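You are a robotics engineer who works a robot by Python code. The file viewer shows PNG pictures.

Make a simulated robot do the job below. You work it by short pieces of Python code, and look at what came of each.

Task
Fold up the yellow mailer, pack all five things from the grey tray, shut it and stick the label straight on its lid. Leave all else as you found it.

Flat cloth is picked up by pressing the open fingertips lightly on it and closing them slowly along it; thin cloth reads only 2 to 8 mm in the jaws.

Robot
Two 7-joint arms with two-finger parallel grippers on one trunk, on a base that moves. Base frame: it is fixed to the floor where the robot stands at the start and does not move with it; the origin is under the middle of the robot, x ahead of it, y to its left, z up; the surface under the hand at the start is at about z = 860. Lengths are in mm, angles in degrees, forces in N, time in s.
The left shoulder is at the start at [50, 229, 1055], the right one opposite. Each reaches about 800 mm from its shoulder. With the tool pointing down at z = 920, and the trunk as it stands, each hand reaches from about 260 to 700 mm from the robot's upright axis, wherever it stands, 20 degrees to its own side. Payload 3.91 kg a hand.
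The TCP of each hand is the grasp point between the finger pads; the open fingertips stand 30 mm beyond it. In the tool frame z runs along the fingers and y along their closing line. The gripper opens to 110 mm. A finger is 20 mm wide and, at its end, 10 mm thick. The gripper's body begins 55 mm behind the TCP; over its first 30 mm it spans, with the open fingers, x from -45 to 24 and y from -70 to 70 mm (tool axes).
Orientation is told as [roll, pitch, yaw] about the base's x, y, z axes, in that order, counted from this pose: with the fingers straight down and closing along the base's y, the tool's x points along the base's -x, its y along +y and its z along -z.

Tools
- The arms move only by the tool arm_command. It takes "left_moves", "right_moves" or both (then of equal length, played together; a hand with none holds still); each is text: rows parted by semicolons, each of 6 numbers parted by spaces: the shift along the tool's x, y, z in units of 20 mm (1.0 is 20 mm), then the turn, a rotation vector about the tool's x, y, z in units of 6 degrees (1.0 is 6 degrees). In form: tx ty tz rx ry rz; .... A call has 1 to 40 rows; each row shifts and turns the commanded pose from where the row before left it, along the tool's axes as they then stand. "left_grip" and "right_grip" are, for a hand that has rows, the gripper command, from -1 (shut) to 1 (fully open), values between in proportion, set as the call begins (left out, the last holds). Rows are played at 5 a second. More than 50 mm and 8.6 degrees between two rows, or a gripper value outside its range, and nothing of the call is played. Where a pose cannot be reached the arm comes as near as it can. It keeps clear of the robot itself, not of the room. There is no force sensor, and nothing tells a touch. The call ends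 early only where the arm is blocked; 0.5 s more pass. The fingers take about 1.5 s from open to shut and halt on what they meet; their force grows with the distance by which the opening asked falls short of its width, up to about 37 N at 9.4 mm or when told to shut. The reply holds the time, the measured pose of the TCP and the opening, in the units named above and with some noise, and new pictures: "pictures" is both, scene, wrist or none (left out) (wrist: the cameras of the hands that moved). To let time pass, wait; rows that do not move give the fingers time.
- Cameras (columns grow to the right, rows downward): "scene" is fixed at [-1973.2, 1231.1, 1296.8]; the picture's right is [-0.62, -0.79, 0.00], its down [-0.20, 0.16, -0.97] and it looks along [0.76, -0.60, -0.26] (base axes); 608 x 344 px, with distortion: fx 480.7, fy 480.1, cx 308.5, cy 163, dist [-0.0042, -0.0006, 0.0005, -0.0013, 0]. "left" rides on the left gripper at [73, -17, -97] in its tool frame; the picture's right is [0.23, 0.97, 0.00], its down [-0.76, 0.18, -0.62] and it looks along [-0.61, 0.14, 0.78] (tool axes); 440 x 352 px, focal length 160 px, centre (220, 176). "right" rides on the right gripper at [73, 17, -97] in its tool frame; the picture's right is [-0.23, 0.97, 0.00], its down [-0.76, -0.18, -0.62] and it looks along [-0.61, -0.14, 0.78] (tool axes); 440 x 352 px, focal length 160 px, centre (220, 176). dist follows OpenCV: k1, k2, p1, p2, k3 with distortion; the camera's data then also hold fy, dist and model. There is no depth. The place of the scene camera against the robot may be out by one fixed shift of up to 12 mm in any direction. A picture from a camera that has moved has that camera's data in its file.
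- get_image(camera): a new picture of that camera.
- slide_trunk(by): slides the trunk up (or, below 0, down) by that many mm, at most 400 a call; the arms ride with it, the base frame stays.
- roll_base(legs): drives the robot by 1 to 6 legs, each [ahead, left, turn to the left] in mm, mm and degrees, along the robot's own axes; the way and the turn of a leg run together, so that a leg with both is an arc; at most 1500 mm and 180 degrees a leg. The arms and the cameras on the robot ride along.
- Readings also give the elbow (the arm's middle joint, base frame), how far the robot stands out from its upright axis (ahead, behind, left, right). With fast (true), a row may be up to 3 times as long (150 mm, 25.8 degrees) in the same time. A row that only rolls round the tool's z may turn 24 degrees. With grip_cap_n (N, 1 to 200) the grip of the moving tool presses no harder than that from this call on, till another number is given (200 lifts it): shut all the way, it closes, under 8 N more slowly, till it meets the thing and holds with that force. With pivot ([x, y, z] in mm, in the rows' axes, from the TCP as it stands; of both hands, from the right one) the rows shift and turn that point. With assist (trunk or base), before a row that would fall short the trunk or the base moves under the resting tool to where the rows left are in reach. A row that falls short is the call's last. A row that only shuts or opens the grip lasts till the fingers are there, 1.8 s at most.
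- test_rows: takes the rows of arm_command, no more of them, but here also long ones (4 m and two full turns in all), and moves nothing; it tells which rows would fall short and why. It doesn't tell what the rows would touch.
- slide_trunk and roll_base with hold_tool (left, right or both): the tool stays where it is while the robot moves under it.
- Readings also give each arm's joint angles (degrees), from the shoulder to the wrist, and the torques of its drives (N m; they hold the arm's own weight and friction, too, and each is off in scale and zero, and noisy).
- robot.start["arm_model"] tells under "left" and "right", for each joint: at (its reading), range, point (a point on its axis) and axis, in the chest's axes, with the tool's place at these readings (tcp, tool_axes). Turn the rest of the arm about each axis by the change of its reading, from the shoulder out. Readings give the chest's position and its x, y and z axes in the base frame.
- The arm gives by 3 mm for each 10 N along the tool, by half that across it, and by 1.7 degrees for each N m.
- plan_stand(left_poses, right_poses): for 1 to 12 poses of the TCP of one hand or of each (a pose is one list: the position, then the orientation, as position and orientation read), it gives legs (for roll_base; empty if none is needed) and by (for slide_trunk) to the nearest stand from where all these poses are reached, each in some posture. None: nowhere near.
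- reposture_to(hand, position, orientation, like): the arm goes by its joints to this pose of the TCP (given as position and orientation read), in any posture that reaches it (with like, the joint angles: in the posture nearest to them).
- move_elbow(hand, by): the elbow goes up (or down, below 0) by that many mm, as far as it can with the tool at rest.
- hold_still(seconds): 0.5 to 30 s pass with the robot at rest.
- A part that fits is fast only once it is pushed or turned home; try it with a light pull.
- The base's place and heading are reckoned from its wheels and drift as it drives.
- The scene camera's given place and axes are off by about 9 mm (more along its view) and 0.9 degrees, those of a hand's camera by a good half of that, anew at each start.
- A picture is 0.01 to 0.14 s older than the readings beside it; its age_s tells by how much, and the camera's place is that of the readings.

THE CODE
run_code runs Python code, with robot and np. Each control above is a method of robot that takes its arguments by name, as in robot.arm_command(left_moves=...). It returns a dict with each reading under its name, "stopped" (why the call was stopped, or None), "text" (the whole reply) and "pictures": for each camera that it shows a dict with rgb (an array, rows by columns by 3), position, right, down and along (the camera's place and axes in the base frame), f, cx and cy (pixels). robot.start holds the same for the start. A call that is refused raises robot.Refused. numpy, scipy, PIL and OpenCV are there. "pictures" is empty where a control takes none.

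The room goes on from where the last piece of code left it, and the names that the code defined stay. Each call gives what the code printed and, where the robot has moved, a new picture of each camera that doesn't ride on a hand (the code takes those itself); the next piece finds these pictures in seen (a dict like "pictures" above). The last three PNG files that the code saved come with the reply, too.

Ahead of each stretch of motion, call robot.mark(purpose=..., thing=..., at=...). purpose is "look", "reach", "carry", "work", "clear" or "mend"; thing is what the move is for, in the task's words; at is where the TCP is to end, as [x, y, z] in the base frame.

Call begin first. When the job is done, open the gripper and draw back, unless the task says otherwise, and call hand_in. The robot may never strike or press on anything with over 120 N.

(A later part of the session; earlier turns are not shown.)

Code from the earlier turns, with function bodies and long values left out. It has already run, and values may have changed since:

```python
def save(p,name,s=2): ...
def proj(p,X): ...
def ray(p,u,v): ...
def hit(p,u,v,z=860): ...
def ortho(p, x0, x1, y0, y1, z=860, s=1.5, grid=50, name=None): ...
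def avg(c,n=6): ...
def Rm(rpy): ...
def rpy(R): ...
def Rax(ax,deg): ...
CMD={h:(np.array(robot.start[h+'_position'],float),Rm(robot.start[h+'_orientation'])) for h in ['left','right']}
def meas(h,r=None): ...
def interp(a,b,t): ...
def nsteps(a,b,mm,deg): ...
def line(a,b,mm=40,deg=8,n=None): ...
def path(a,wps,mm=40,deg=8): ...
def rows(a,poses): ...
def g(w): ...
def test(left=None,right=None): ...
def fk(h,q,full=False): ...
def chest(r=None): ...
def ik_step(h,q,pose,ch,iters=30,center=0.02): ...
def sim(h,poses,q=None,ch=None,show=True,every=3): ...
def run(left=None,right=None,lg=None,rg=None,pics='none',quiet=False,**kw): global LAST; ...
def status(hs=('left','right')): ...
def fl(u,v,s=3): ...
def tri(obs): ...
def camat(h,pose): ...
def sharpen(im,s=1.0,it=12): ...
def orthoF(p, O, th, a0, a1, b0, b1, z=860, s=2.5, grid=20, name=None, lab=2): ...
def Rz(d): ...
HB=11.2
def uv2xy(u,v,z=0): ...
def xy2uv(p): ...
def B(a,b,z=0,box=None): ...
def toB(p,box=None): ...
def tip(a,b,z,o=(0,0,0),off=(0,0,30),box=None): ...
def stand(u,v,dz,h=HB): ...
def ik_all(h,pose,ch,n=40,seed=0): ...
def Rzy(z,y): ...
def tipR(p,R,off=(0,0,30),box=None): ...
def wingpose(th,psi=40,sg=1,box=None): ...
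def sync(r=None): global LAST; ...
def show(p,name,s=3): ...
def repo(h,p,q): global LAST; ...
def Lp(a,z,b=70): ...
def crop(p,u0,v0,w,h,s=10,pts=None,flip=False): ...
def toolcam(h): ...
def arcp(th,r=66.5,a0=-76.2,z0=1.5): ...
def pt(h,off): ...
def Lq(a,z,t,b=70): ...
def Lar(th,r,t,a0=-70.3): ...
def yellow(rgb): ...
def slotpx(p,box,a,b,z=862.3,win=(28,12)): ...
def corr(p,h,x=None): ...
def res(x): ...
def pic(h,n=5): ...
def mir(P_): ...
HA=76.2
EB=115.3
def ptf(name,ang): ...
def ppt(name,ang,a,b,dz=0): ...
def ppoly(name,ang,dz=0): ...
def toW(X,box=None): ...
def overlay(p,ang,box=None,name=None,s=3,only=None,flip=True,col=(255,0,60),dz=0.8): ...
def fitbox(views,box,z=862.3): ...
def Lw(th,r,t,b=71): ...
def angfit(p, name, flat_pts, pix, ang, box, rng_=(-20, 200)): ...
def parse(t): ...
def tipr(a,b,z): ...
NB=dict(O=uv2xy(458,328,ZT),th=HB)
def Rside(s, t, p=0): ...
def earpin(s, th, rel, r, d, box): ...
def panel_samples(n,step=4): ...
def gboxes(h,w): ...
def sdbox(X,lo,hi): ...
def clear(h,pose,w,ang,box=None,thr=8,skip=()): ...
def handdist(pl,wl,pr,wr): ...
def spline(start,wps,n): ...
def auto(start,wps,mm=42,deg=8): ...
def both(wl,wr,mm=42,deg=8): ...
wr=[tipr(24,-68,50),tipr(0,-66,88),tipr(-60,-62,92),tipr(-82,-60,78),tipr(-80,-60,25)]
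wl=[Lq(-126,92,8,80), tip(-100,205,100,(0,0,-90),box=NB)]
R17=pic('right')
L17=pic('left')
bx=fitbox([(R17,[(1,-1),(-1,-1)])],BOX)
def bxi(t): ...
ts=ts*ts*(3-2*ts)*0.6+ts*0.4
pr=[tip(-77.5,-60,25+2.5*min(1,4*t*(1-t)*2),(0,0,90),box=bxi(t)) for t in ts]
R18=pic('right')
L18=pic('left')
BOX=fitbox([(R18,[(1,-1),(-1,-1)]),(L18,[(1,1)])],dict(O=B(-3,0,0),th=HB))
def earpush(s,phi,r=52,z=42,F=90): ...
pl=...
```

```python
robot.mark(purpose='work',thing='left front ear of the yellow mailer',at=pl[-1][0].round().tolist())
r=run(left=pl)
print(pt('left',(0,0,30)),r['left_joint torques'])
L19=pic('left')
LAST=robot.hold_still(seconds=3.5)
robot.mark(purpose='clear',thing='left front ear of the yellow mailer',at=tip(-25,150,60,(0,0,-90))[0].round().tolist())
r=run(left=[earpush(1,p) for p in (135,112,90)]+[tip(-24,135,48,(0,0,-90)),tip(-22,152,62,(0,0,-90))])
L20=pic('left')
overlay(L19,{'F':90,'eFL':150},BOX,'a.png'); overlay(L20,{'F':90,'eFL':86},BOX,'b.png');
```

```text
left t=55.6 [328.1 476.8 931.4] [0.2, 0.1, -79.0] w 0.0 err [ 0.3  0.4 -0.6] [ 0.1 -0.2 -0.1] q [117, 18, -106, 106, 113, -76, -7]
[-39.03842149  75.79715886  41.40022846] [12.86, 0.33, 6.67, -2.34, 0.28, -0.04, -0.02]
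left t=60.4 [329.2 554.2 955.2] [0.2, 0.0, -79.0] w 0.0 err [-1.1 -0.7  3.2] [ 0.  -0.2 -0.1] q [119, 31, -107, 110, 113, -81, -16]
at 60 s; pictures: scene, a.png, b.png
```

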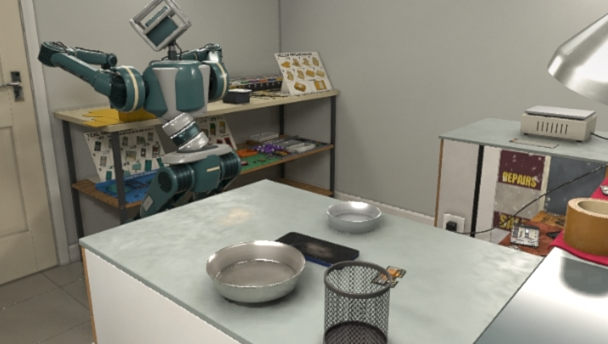

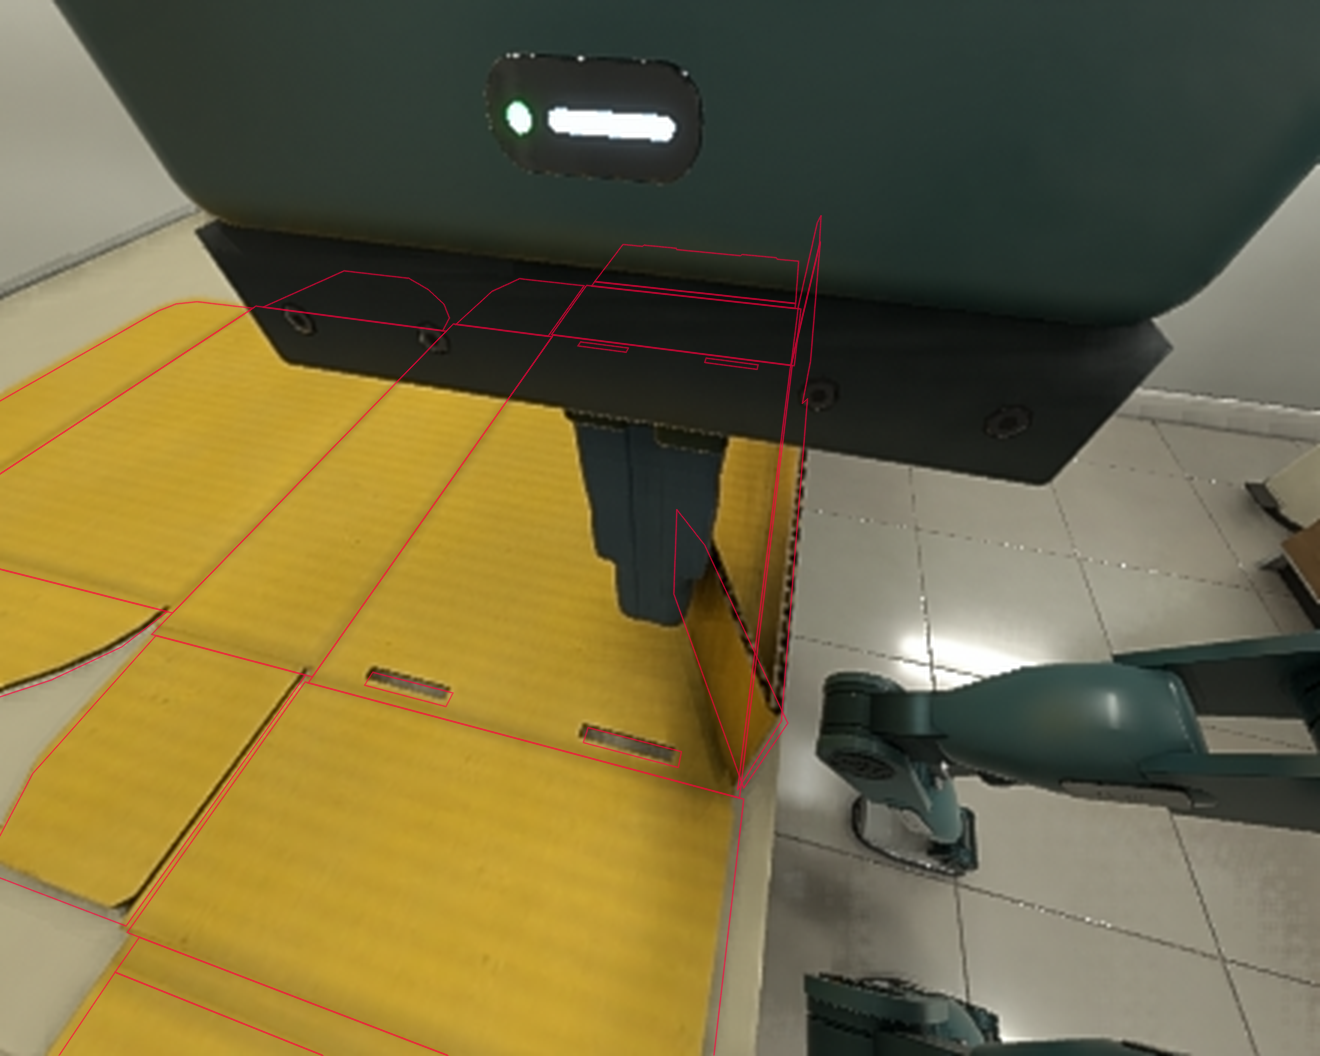

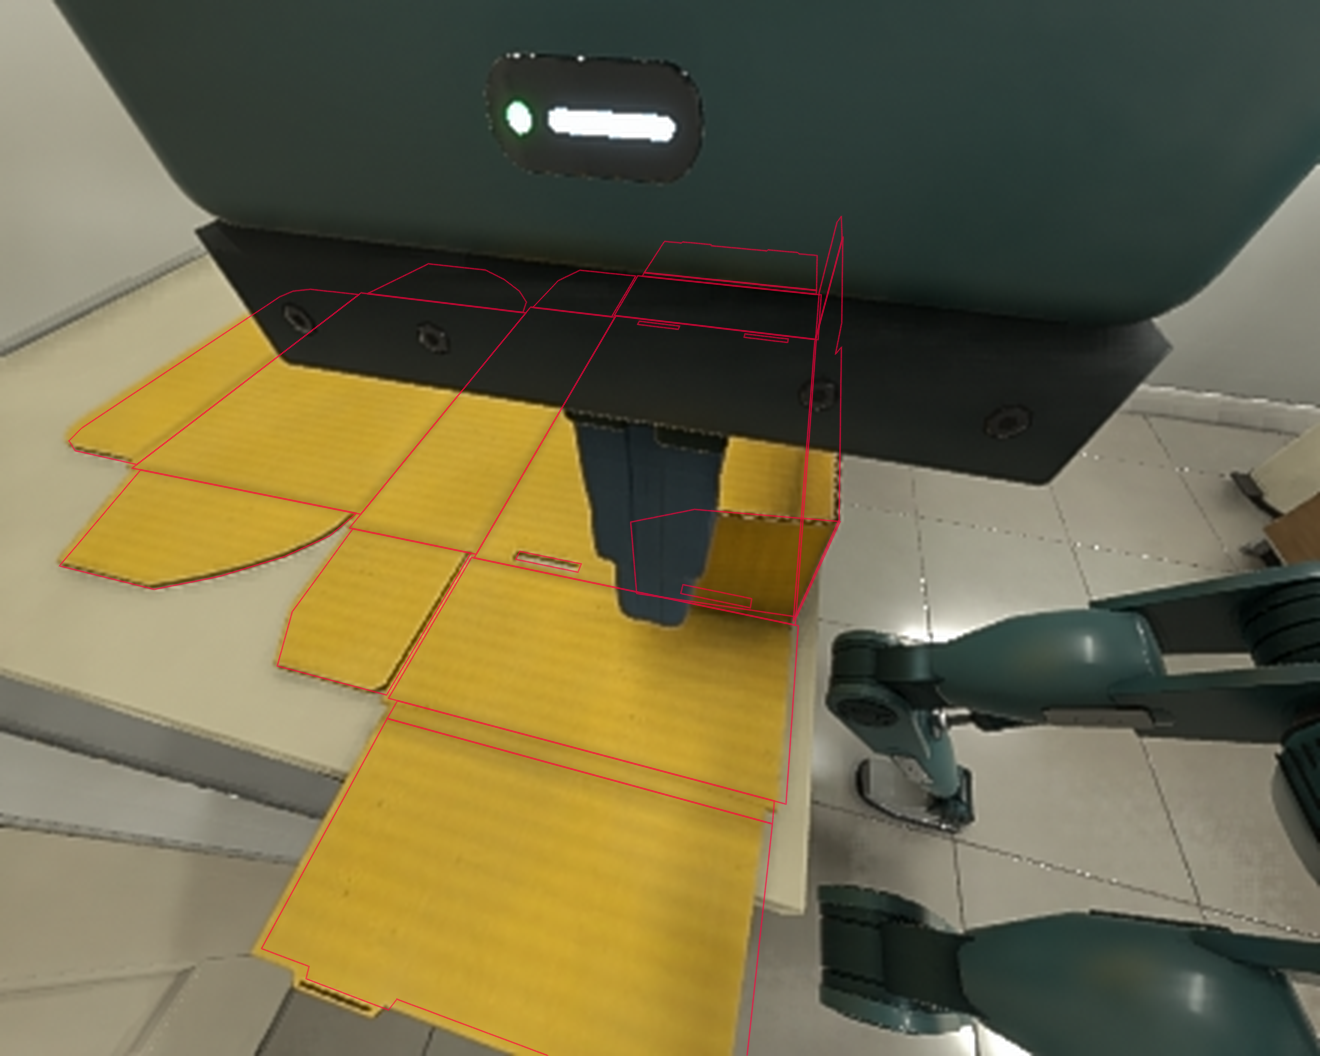

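```python
print(angfit(L20,'eFL',[(-144.5,116),(-141.5,163)],[fl(725,515),fl(800,519)],{'F':90},BOX,(60,110)))
W=44
def Be(s,b,z,t,a=105,w=None): return tipR((a,s*b,z),Rside(s,t),(0,s*(w or W)/2,30))
robot.mark(purpose='reach',thing='back ears of the yellow mailer',at=Be(-1,193,8,5)[0].round().tolist())
r=run(right=[tip(-76,-60,26,(0,0,90)),tip(-77,-60,40,(0,0,90))],rg=W,quiet=True)
wl=[tip(25,165,72,(-2,0,-55)),Be(1,194,30,5.5),Be(1,193,9,5.5)]
wr=[tip(-74,-62,88,(0,0,88)),tip(10,-130,80,(3,0,45)),Be(-1,194,30,5.5),Be(-1,193,9,5.5)]
pl,pr=both(wl,wr,mm=42)
test(pl,pr); ANG={'F':83,'eFL':85}
print(len(pl),[clear('left',a,W,ANG,thr=5) for a in pl],[clear('right',a,W,ANG,thr=5) for a in pr])
r=run(left=pl,right=pr,lg=W)
L21=pic('left'); R21=pic('right')
overlay(L21,ANG,BOX,'a.png'); overlay(R21,ANG,BOX,'b.png');
```

```text
(np.float64(85.5), np.float64(0.4))
every row is in reach
14 [[], [], [], [], [], [], [], [], [], [], [], [], [], []] [[], [], [], [], [], [], [], [], [], [], [], [], [], []]
left t=64.7 [452.1 599.2 901.6] [-5.4, 0.0, 11.2] w 44.2 err [ 1.4 -1.7  0.6] [0.1 0.  0.1] q [113, 24, -120, 82, 118, -71, 49]
right t=64.7 [516.7 257.5 900.1] [5.6, 0.0, 11.0] w 43.6 err [-0.8 -1.9 -0.9] [ 0.1  0.  -0.1] q [112, 41, -118, 84, 113, -76, 36]
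at 65 s; pictures: scene, a.png, b.png
```

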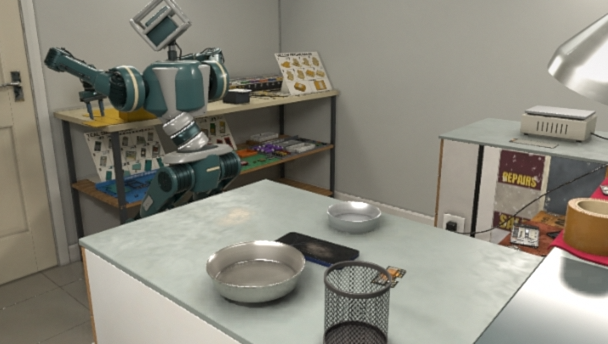

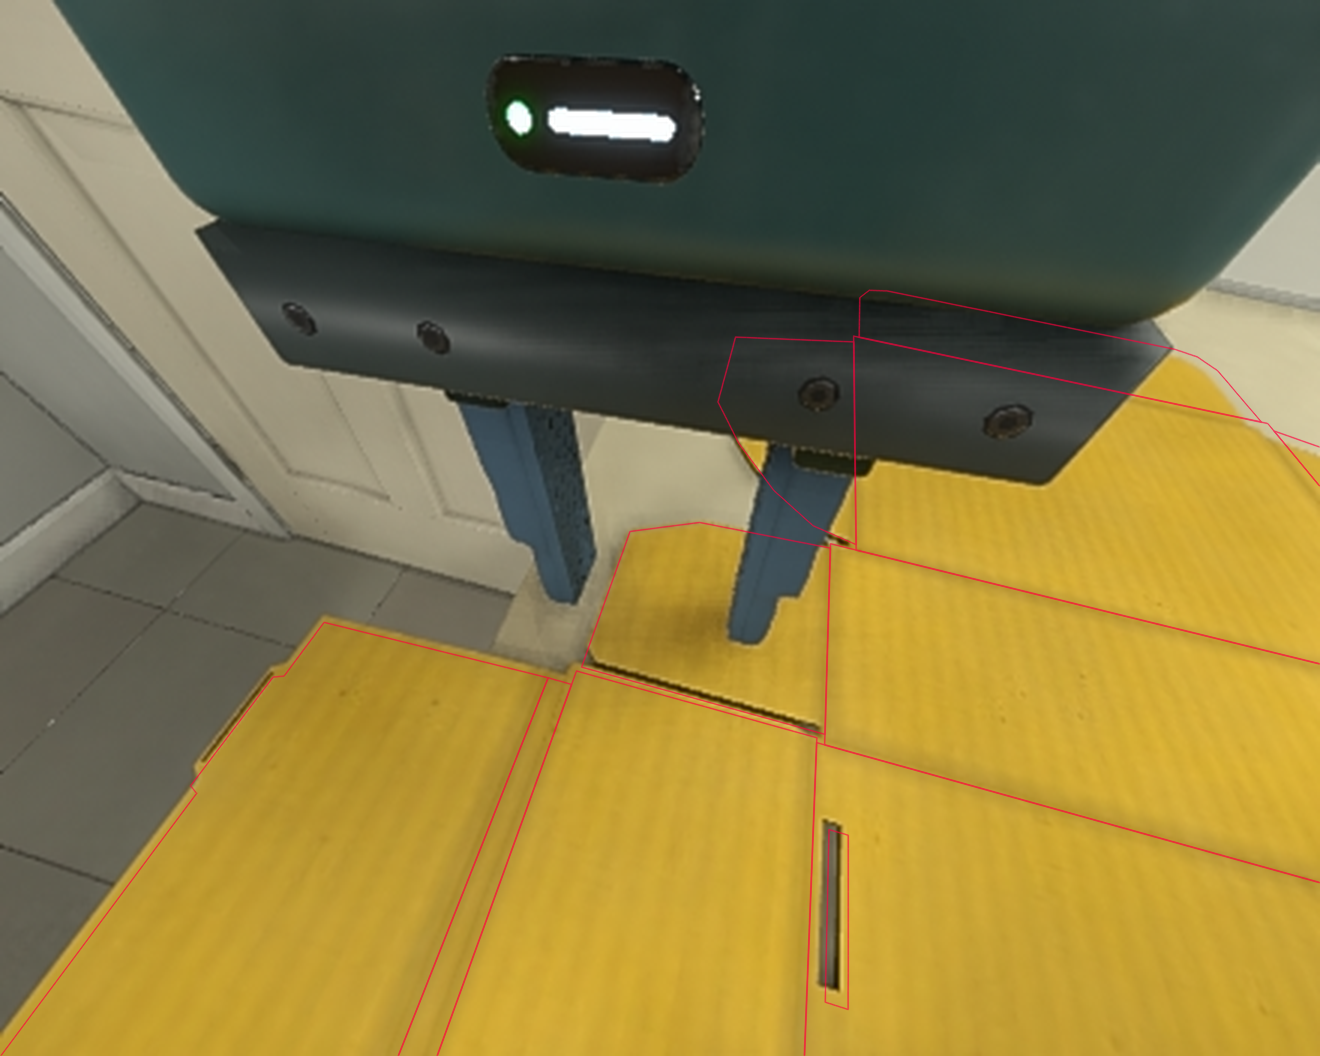

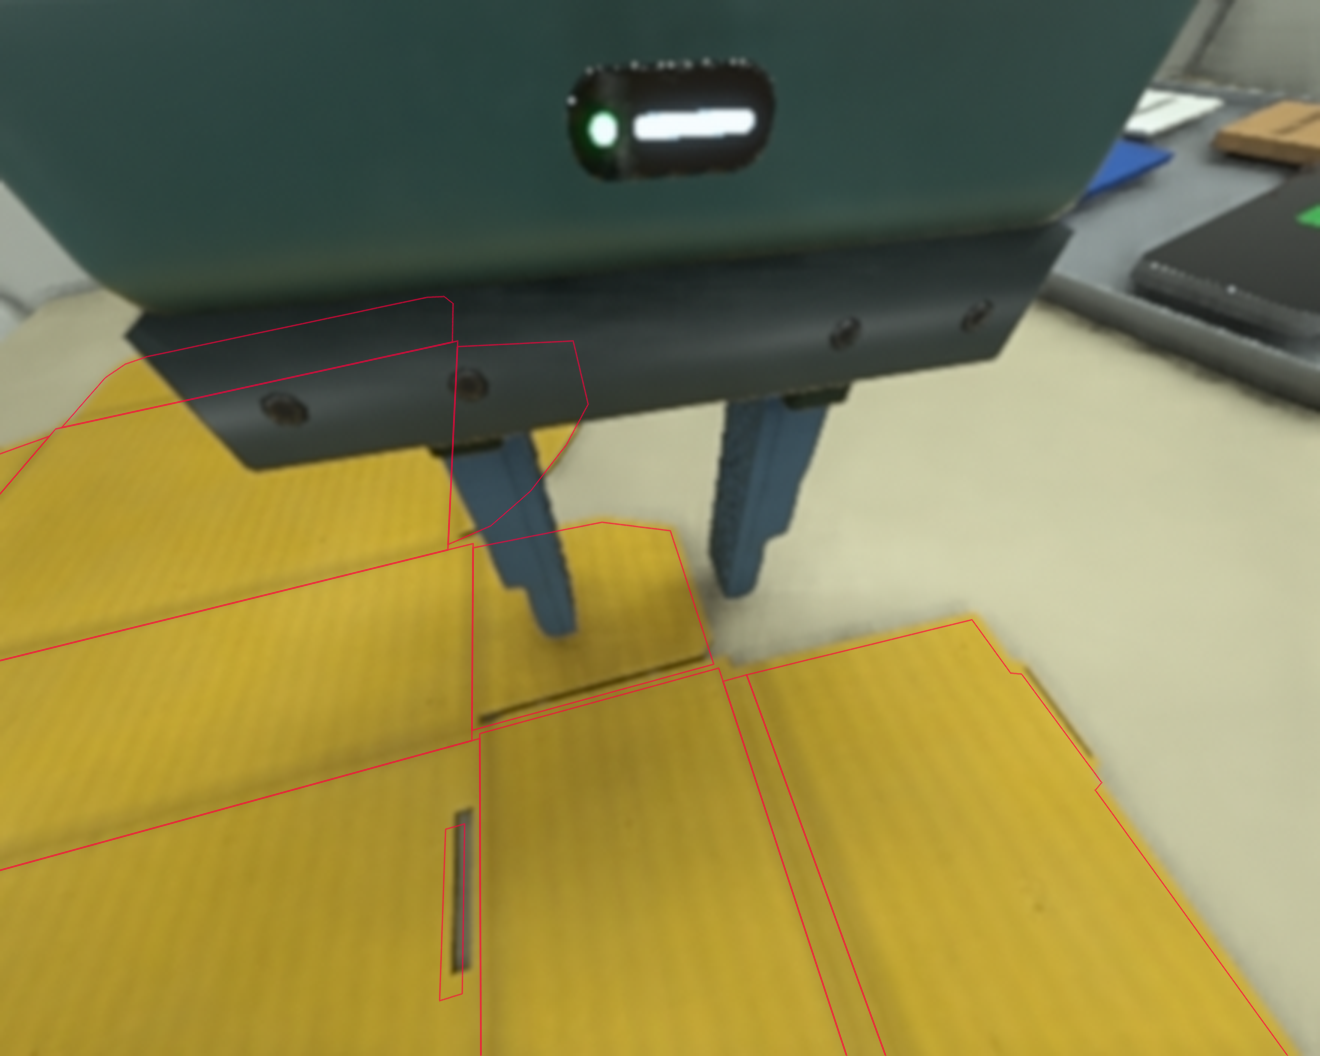

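```python
BOX=dict(O=B(1.5,0,0),th=BOX['th'])
def Ba(s,th,r,t,z0=0.3): return Be(s,115+r*np.cos(np.radians(th)),z0+r*np.sin(np.radians(th)),t)
def seq(s): return [Be(s,192,2,5.5),Be(s,190,-1.5,5.5),Be(s,186.5,-1.5,5.5),Be(s,183.5,-1.3,5.5),Be(s,182,-0.8,5.5),Ba(s,2,67,6.5),Ba(s,5,67,10),Ba(s,9,67,15),Ba(s,15,67,21)]
robot.mark(purpose='work',thing='back ears of the yellow mailer',at=seq(-1)[-1][0].round().tolist())
r=run(left=seq(1),right=seq(-1))
print(pt('left',(0,22,30)),pt('right',(0,-22,30)),r['left_joint torques'],r['right_joint torques'])
L22=pic('left'); R22=pic('right')
ANG.update(eKL=15,eKR=15)
overlay(L22,ANG,BOX,'a.png'); overlay(R22,ANG,BOX,'b.png');
```

```text
left t=66.9 [452.9 601.  913.1] [-20.1, -0.3, 11.5] w 45.5 err [-0.1  3.8 -0.4] [ 0.9 -0.1  0.4] q [110, 33, -114, 84, 123, -65, 42]
right t=66.9 [517.9 261.5 914.1] [20.1, -0.2, 10.8] w 44.6 err [-0.3 -2.1  0.6] [-0.8 -0.4 -0.3] q [109, 46, -113, 82, 122, -73, 28]
[105.78336723 184.03376762  17.36714898] [ 104.38127478 -182.33205552   18.36687686] [15.11, -5.2, 8.62, -0.46, 1.43, 1.43, 0.03] [13.36, -5.31, 8.19, 0.34, 1.92, 1.15, 0.0]
at 67 s; pictures: scene, a.png, b.png
```

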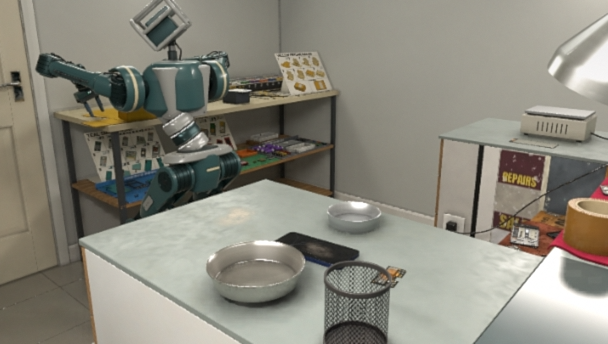

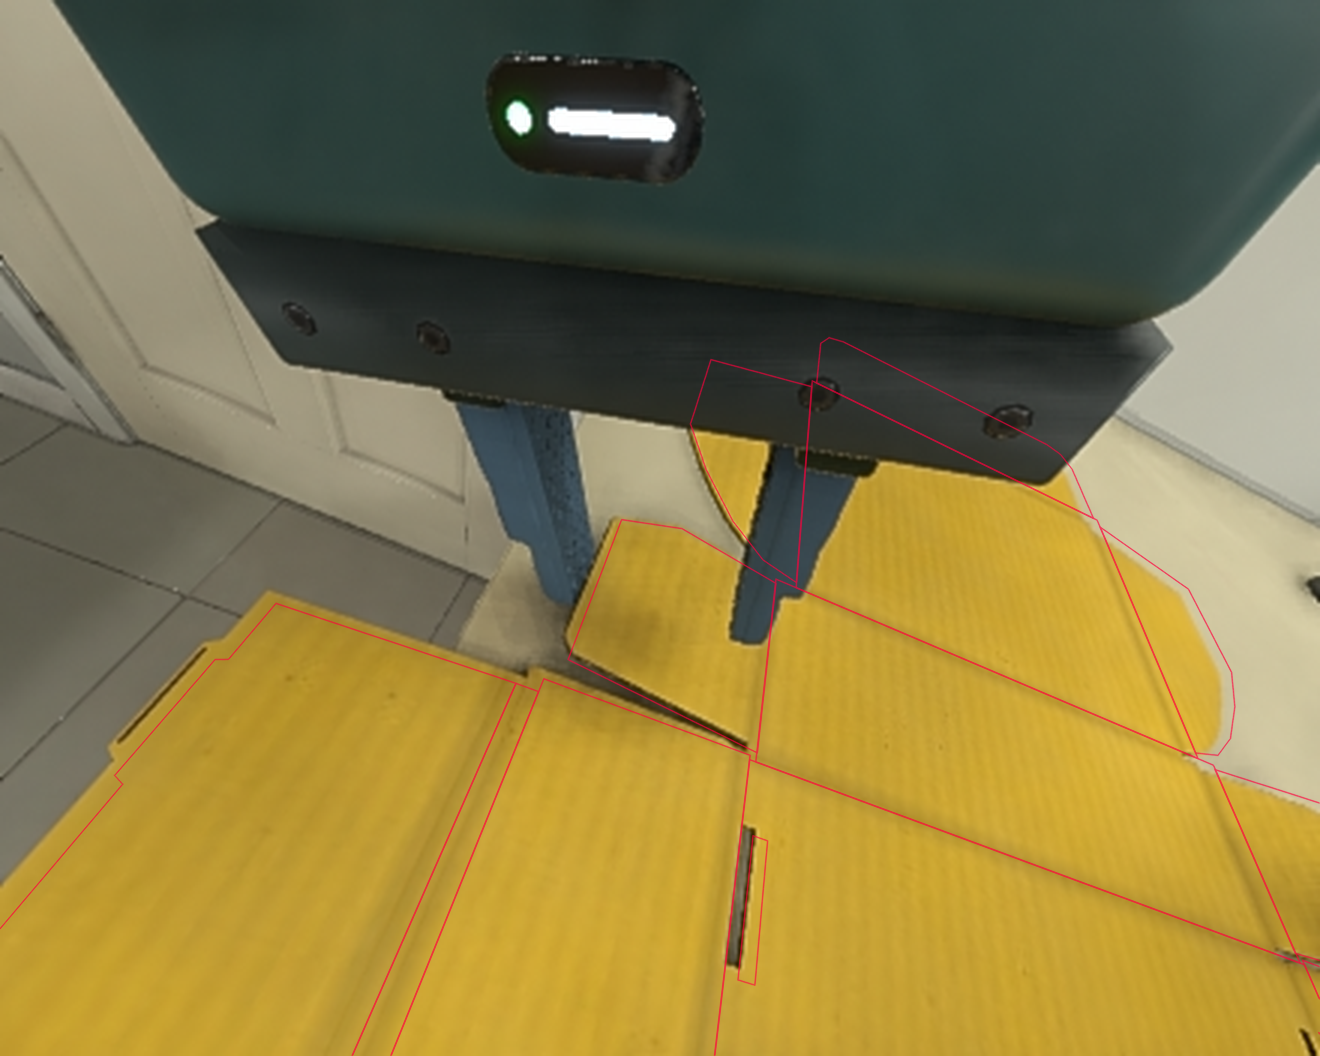

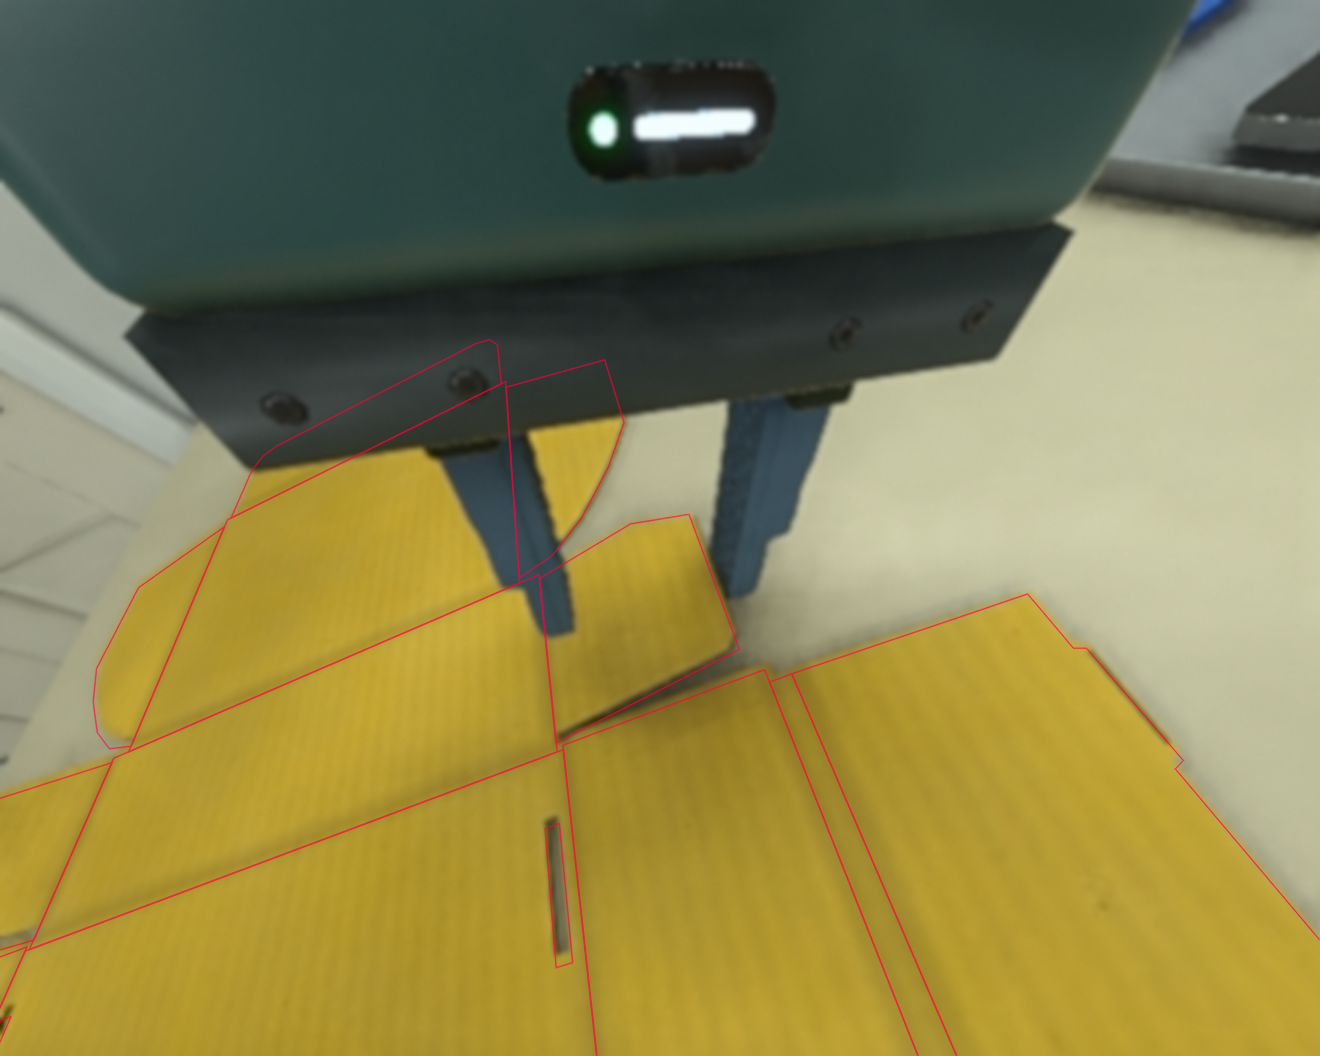

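```python
def Bw(s,th,r,t):
    p=ppt('eKL',{'eKL':th},105,EB+r,-1.4); return Be(s,p[1],p[2],t)
def seq(s): return [Bw(s,*x) for x in [(22,67.3,27),(30,67,32),(40,66,35),(52,64,35),(66,61,35),(81,58,34),(97,57,32),(113,56,30),(128,56,28),(141,56,28),(150,56,28),(153,56,28)]]
pl,pr=seq(1),seq(-1); r=test(pl,pr); print([handdist(a,W,b,W) for a,b in zip(pl,pr)])
if 'every row' in r['text']:
    robot.mark(purpose='work',thing='back ears of the yellow mailer',at=pr[-1][0].round().tolist())
    r=run(left=pl,right=pr)
    print(pt('left',(0,22,30)),pt('right',(0,-22,30)),r['left_joint torques'],r['right_joint torques'])
    L23=pic('left'); R23=pic('right')
    ANG.update(eKL=150,eKR=150)
    overlay(L23,ANG,BOX,'a.png'); overlay(R23,ANG,BOX,'b.png');
```

```text
every row is in reach
[260.2, 256.5, 245.0, 223.1, 194.3, 162.0, 127.9, 95.9, 68.5, 50.0, 39.6, 36.7]
left t=69.6 [473.6 489.7 924.2] [-28.2, 0.1, 11.0] w 44.2 err [-0.3 -0.3 -0.8] [-0.2  0.1 -0.1] q [108, 20, -110, 79, 128, -58, 47]
right t=69.6 [496.5 371.  924.9] [28.0, -0.1, 11.1] w 43.3 err [-0.7  0.2 -0.1] [ 0.  -0.1  0. ] q [108, 37, -110, 84, 128, -64, 36]
[104.56926916  65.69086176  27.36483571] [104.38667468 -65.75042083  28.08325391] [16.09, -0.77, 6.71, -2.11, 0.33, 0.33, 0.06] [14.12, -0.91, 6.53, -1.72, 0.32, 0.34, -0.03]
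at 70 s; pictures: scene, a.png, b.png
```

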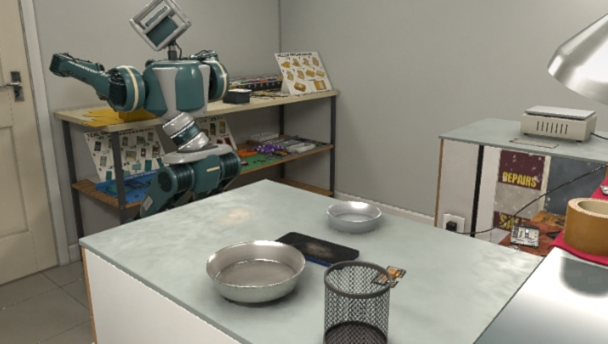

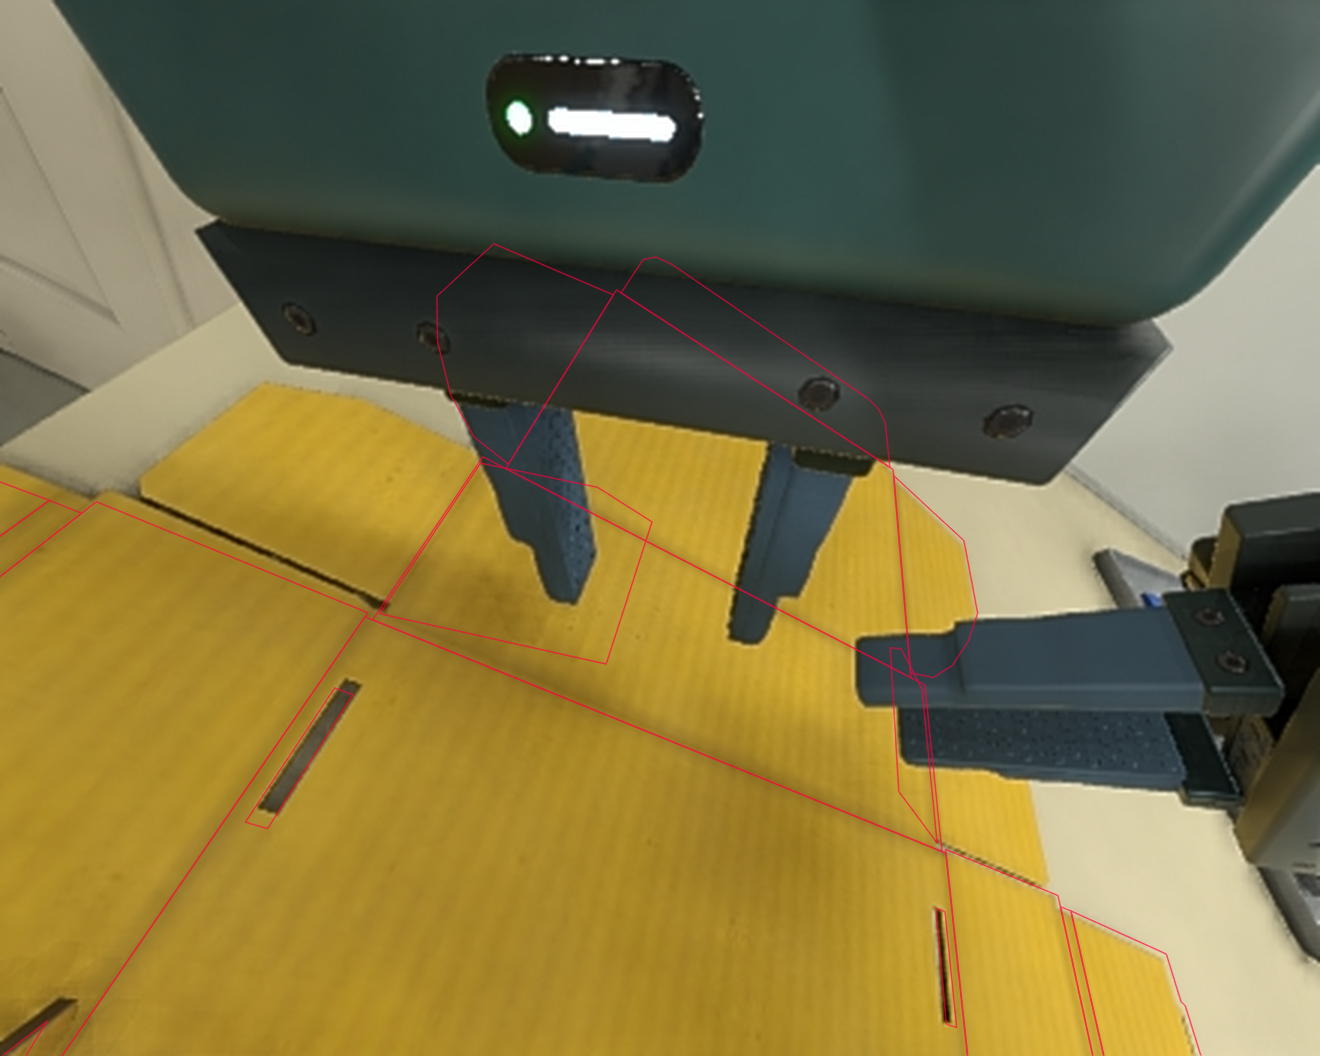

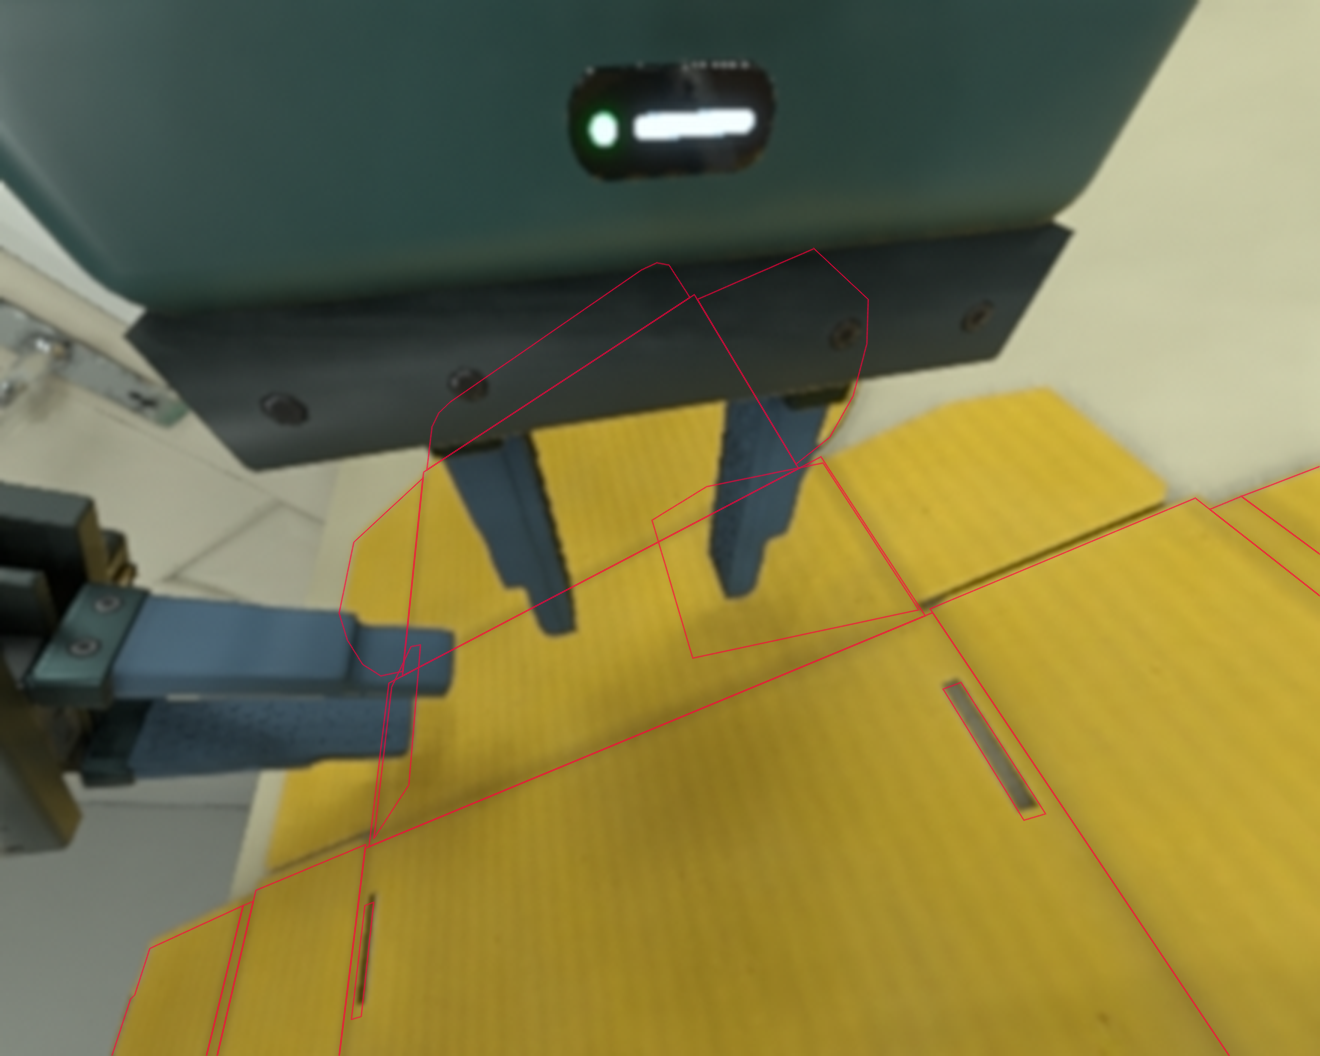

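```python
BOX=fitbox([(L23,[(1,1)]),(R23,[(1,-1)])],BOX)
print(angfit(L23,'eKL',[(130,186)],[fl(262,383)],{},BOX,(-10,50)),angfit(L23,'eKL',[(79,186),(130,186)],[fl(200,430),fl(142,483)],{},BOX,(-10,50)))
print(angfit(R23,'eKR',[(130,-186)],[fl(1047,387)],{},BOX,(-10,50)),angfit(R23,'eKR',[(79,-186),(130,-186)],[fl(1110,440),fl(1165,487)],{},BOX,(-10,50)))
print(angfit(L23,'eKR',[(79,-186),(130,-186)],[fl(1035,800),fl(1047,875)],{},BOX,(-10,50)),angfit(R23,'eKL',[(79,186),(130,186)],[fl(278,800),fl(268,865)],{},BOX,(-10,50)))
ANG.update(eKL=4,eKR=4)
overlay(L23,ANG,BOX,'a.png'); overlay(R23,ANG,BOX,'b.png');
```

```text
1 1 [43.3, 110.6, 31.5, 5.0]
1 -1 [41.9, -111.1, 31.0, 4.75]
fit [384.7 410.7  10.7] [ 0.4  0.3 -0.4  0.3]
(np.float64(-0.5), np.float64(0.6)) (np.float64(-1.5), np.float64(0.9))
(np.float64(-1.5), np.float64(0.8)) (np.float64(-2.0), np.float64(0.3))
(np.float64(-0.5), np.float64(0.6)) (np.float64(-0.5), np.float64(0.8))
at 70 s; pictures: a.png, b.png
```

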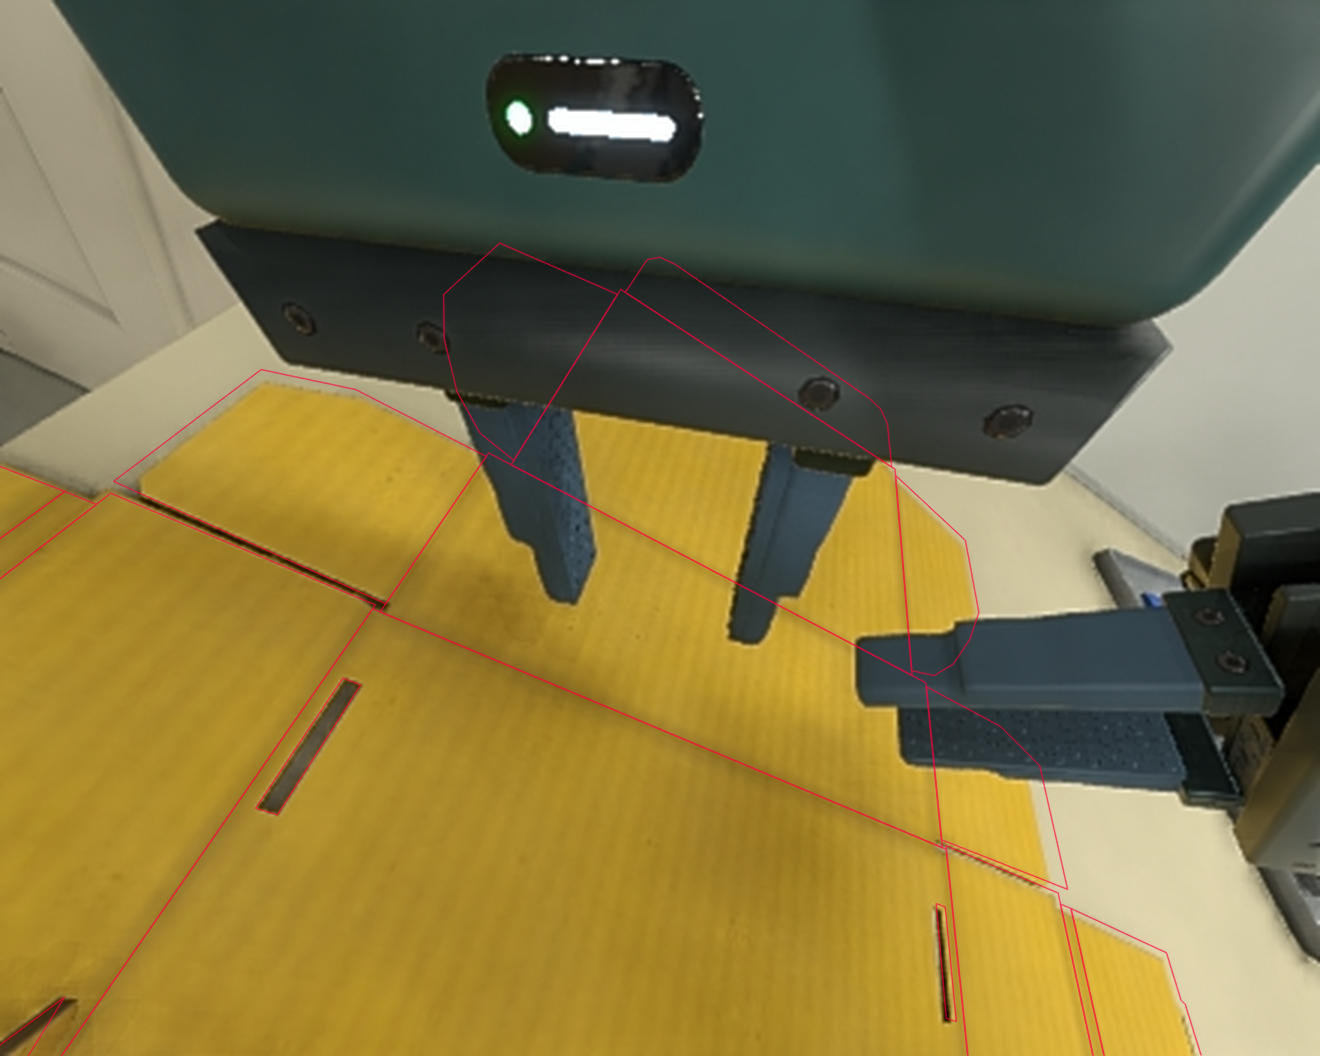

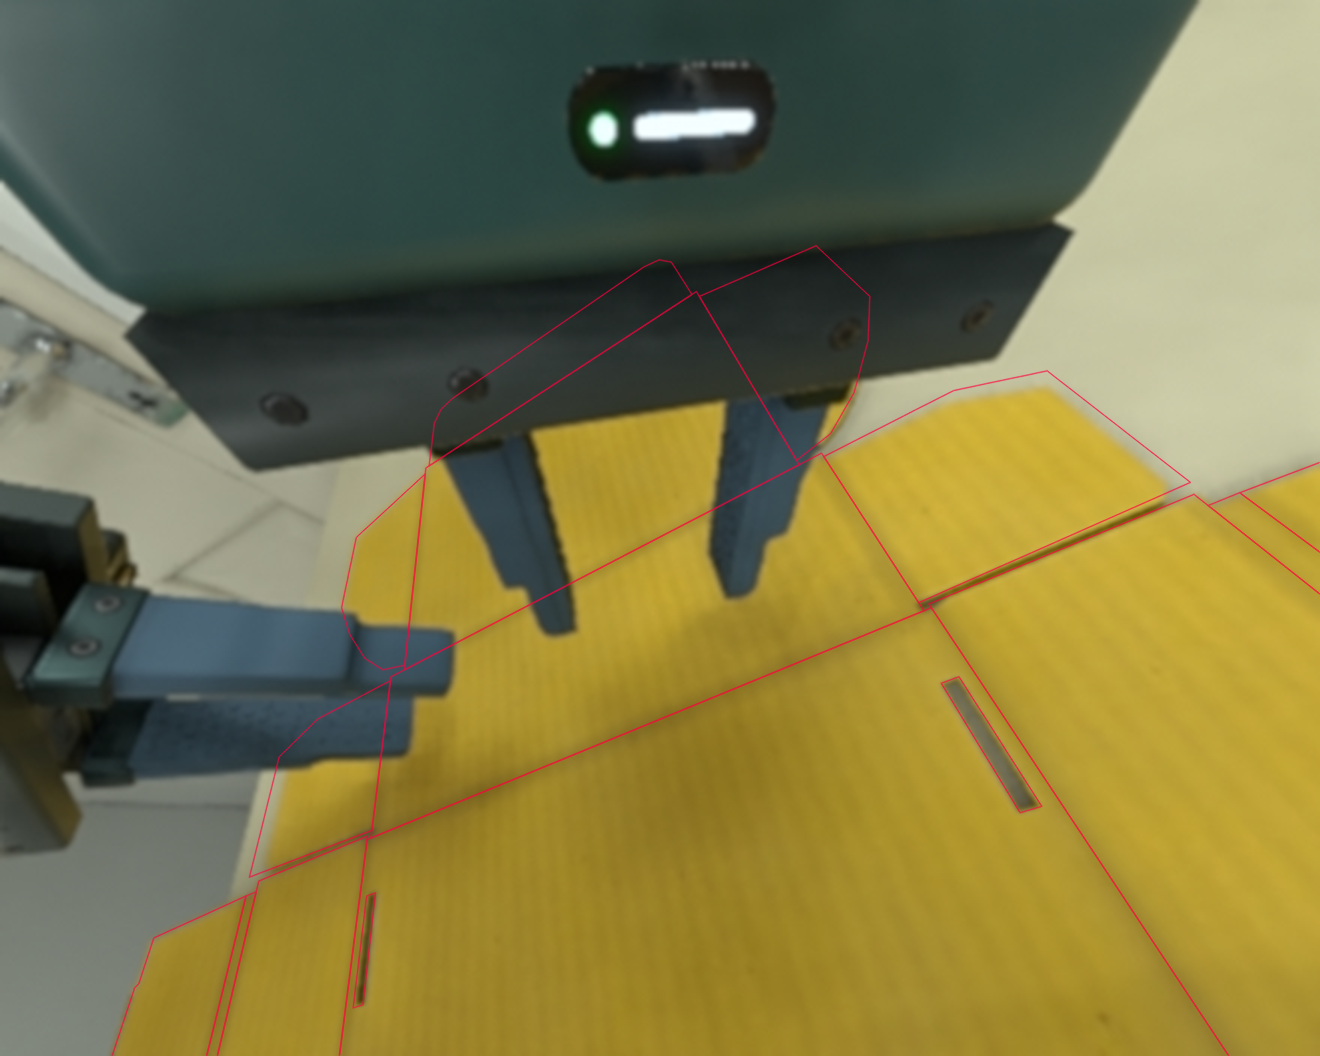

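```python
ANG.update(eKL=0,eKR=0)
def Bf(s,b,z,t): return Be(s,b,z,t,w=110)
def Bg(s,th,r,t): return Bf(s,115+r*np.cos(np.radians(th)),0.1+r*np.sin(np.radians(th)),t)
def ap(s): return [Bf(s,150,26,16),Bf(s,188,14,5),Bf(s,192,4,2.5)]
pl,pr=both(ap(1),ap(-1),mm=30,deg=6)
def seq(s): return [Bf(s,191,-1,2.5),Bf(s,189,-2,2.5),Bf(s,186,-2,2.5),Bf(s,183.5,-2,2.5),Bf(s,181.5,-1.8,2.5),Bf(s,181.5,-1,2.5)]+[Bg(s,*x) for x in [(1,66.5,3),(3,66.4,6),(5,66.3,10),(7,66.2,15),(9,66,20),(11,65.8,25),(13,65.5,30),(15,65.2,35),(17,64.8,39),(19,64.3,43),(21,63.5,46)]]
pl+=seq(1); pr+=seq(-1); r=test(pl,pr); print(len(pl),min(handdist(a,110,b,110) for a,b in zip(pl,pr)),clear('left',pl[-1],110,ANG,thr=5),clear('right',pr[-1],110,ANG,thr=5))
if 'every row' in r['text']:
    robot.mark(purpose='mend',thing='back ears of the yellow mailer',at=pr[-1][0].round().tolist())
    r=run(left=pl,right=pr,lg=110,rg=110)
    print(pt('left',(0,55,30)),pt('right',(0,-55,30)),r['left_joint torques'],r['right_joint torques'])
    L24=pic('left'); R24=pic('right')
    ANG.update(eKL=22,eKR=22)
    overlay(L24,ANG,BOX,'a.png'); overlay(R24,ANG,BOX,'b.png');
```

```text
every row is in reach
23 6.3 [] []
left t=74.8 [457.7 591.4 945.1] [-44.2, -0.2, 11.0] w 110.1 err [-0.8  6.3  1.8] [1.8 0.1 0.3] q [103, 42, -105, 84, 138, -58, 29]
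right t=74.8 [519.5 268.6 944.7] [44.2, 0.0, 10.4] w 109.9 err [ 2.4 -6.7  1.4] [-1.8 -0.3 -0.3] q [102, 52, -104, 78, 140, -71, 16]
[105.45818479 182.53553875  25.24896575] [ 105.97306192 -183.15701862   24.84860111] [13.98, -6.72, 7.84, 2.12, 1.72, 1.33, 0.04] [11.39, -7.2, 7.76, 1.24, 2.56, 0.94, -0.07]
at 75 s; pictures: scene, a.png, b.png
```

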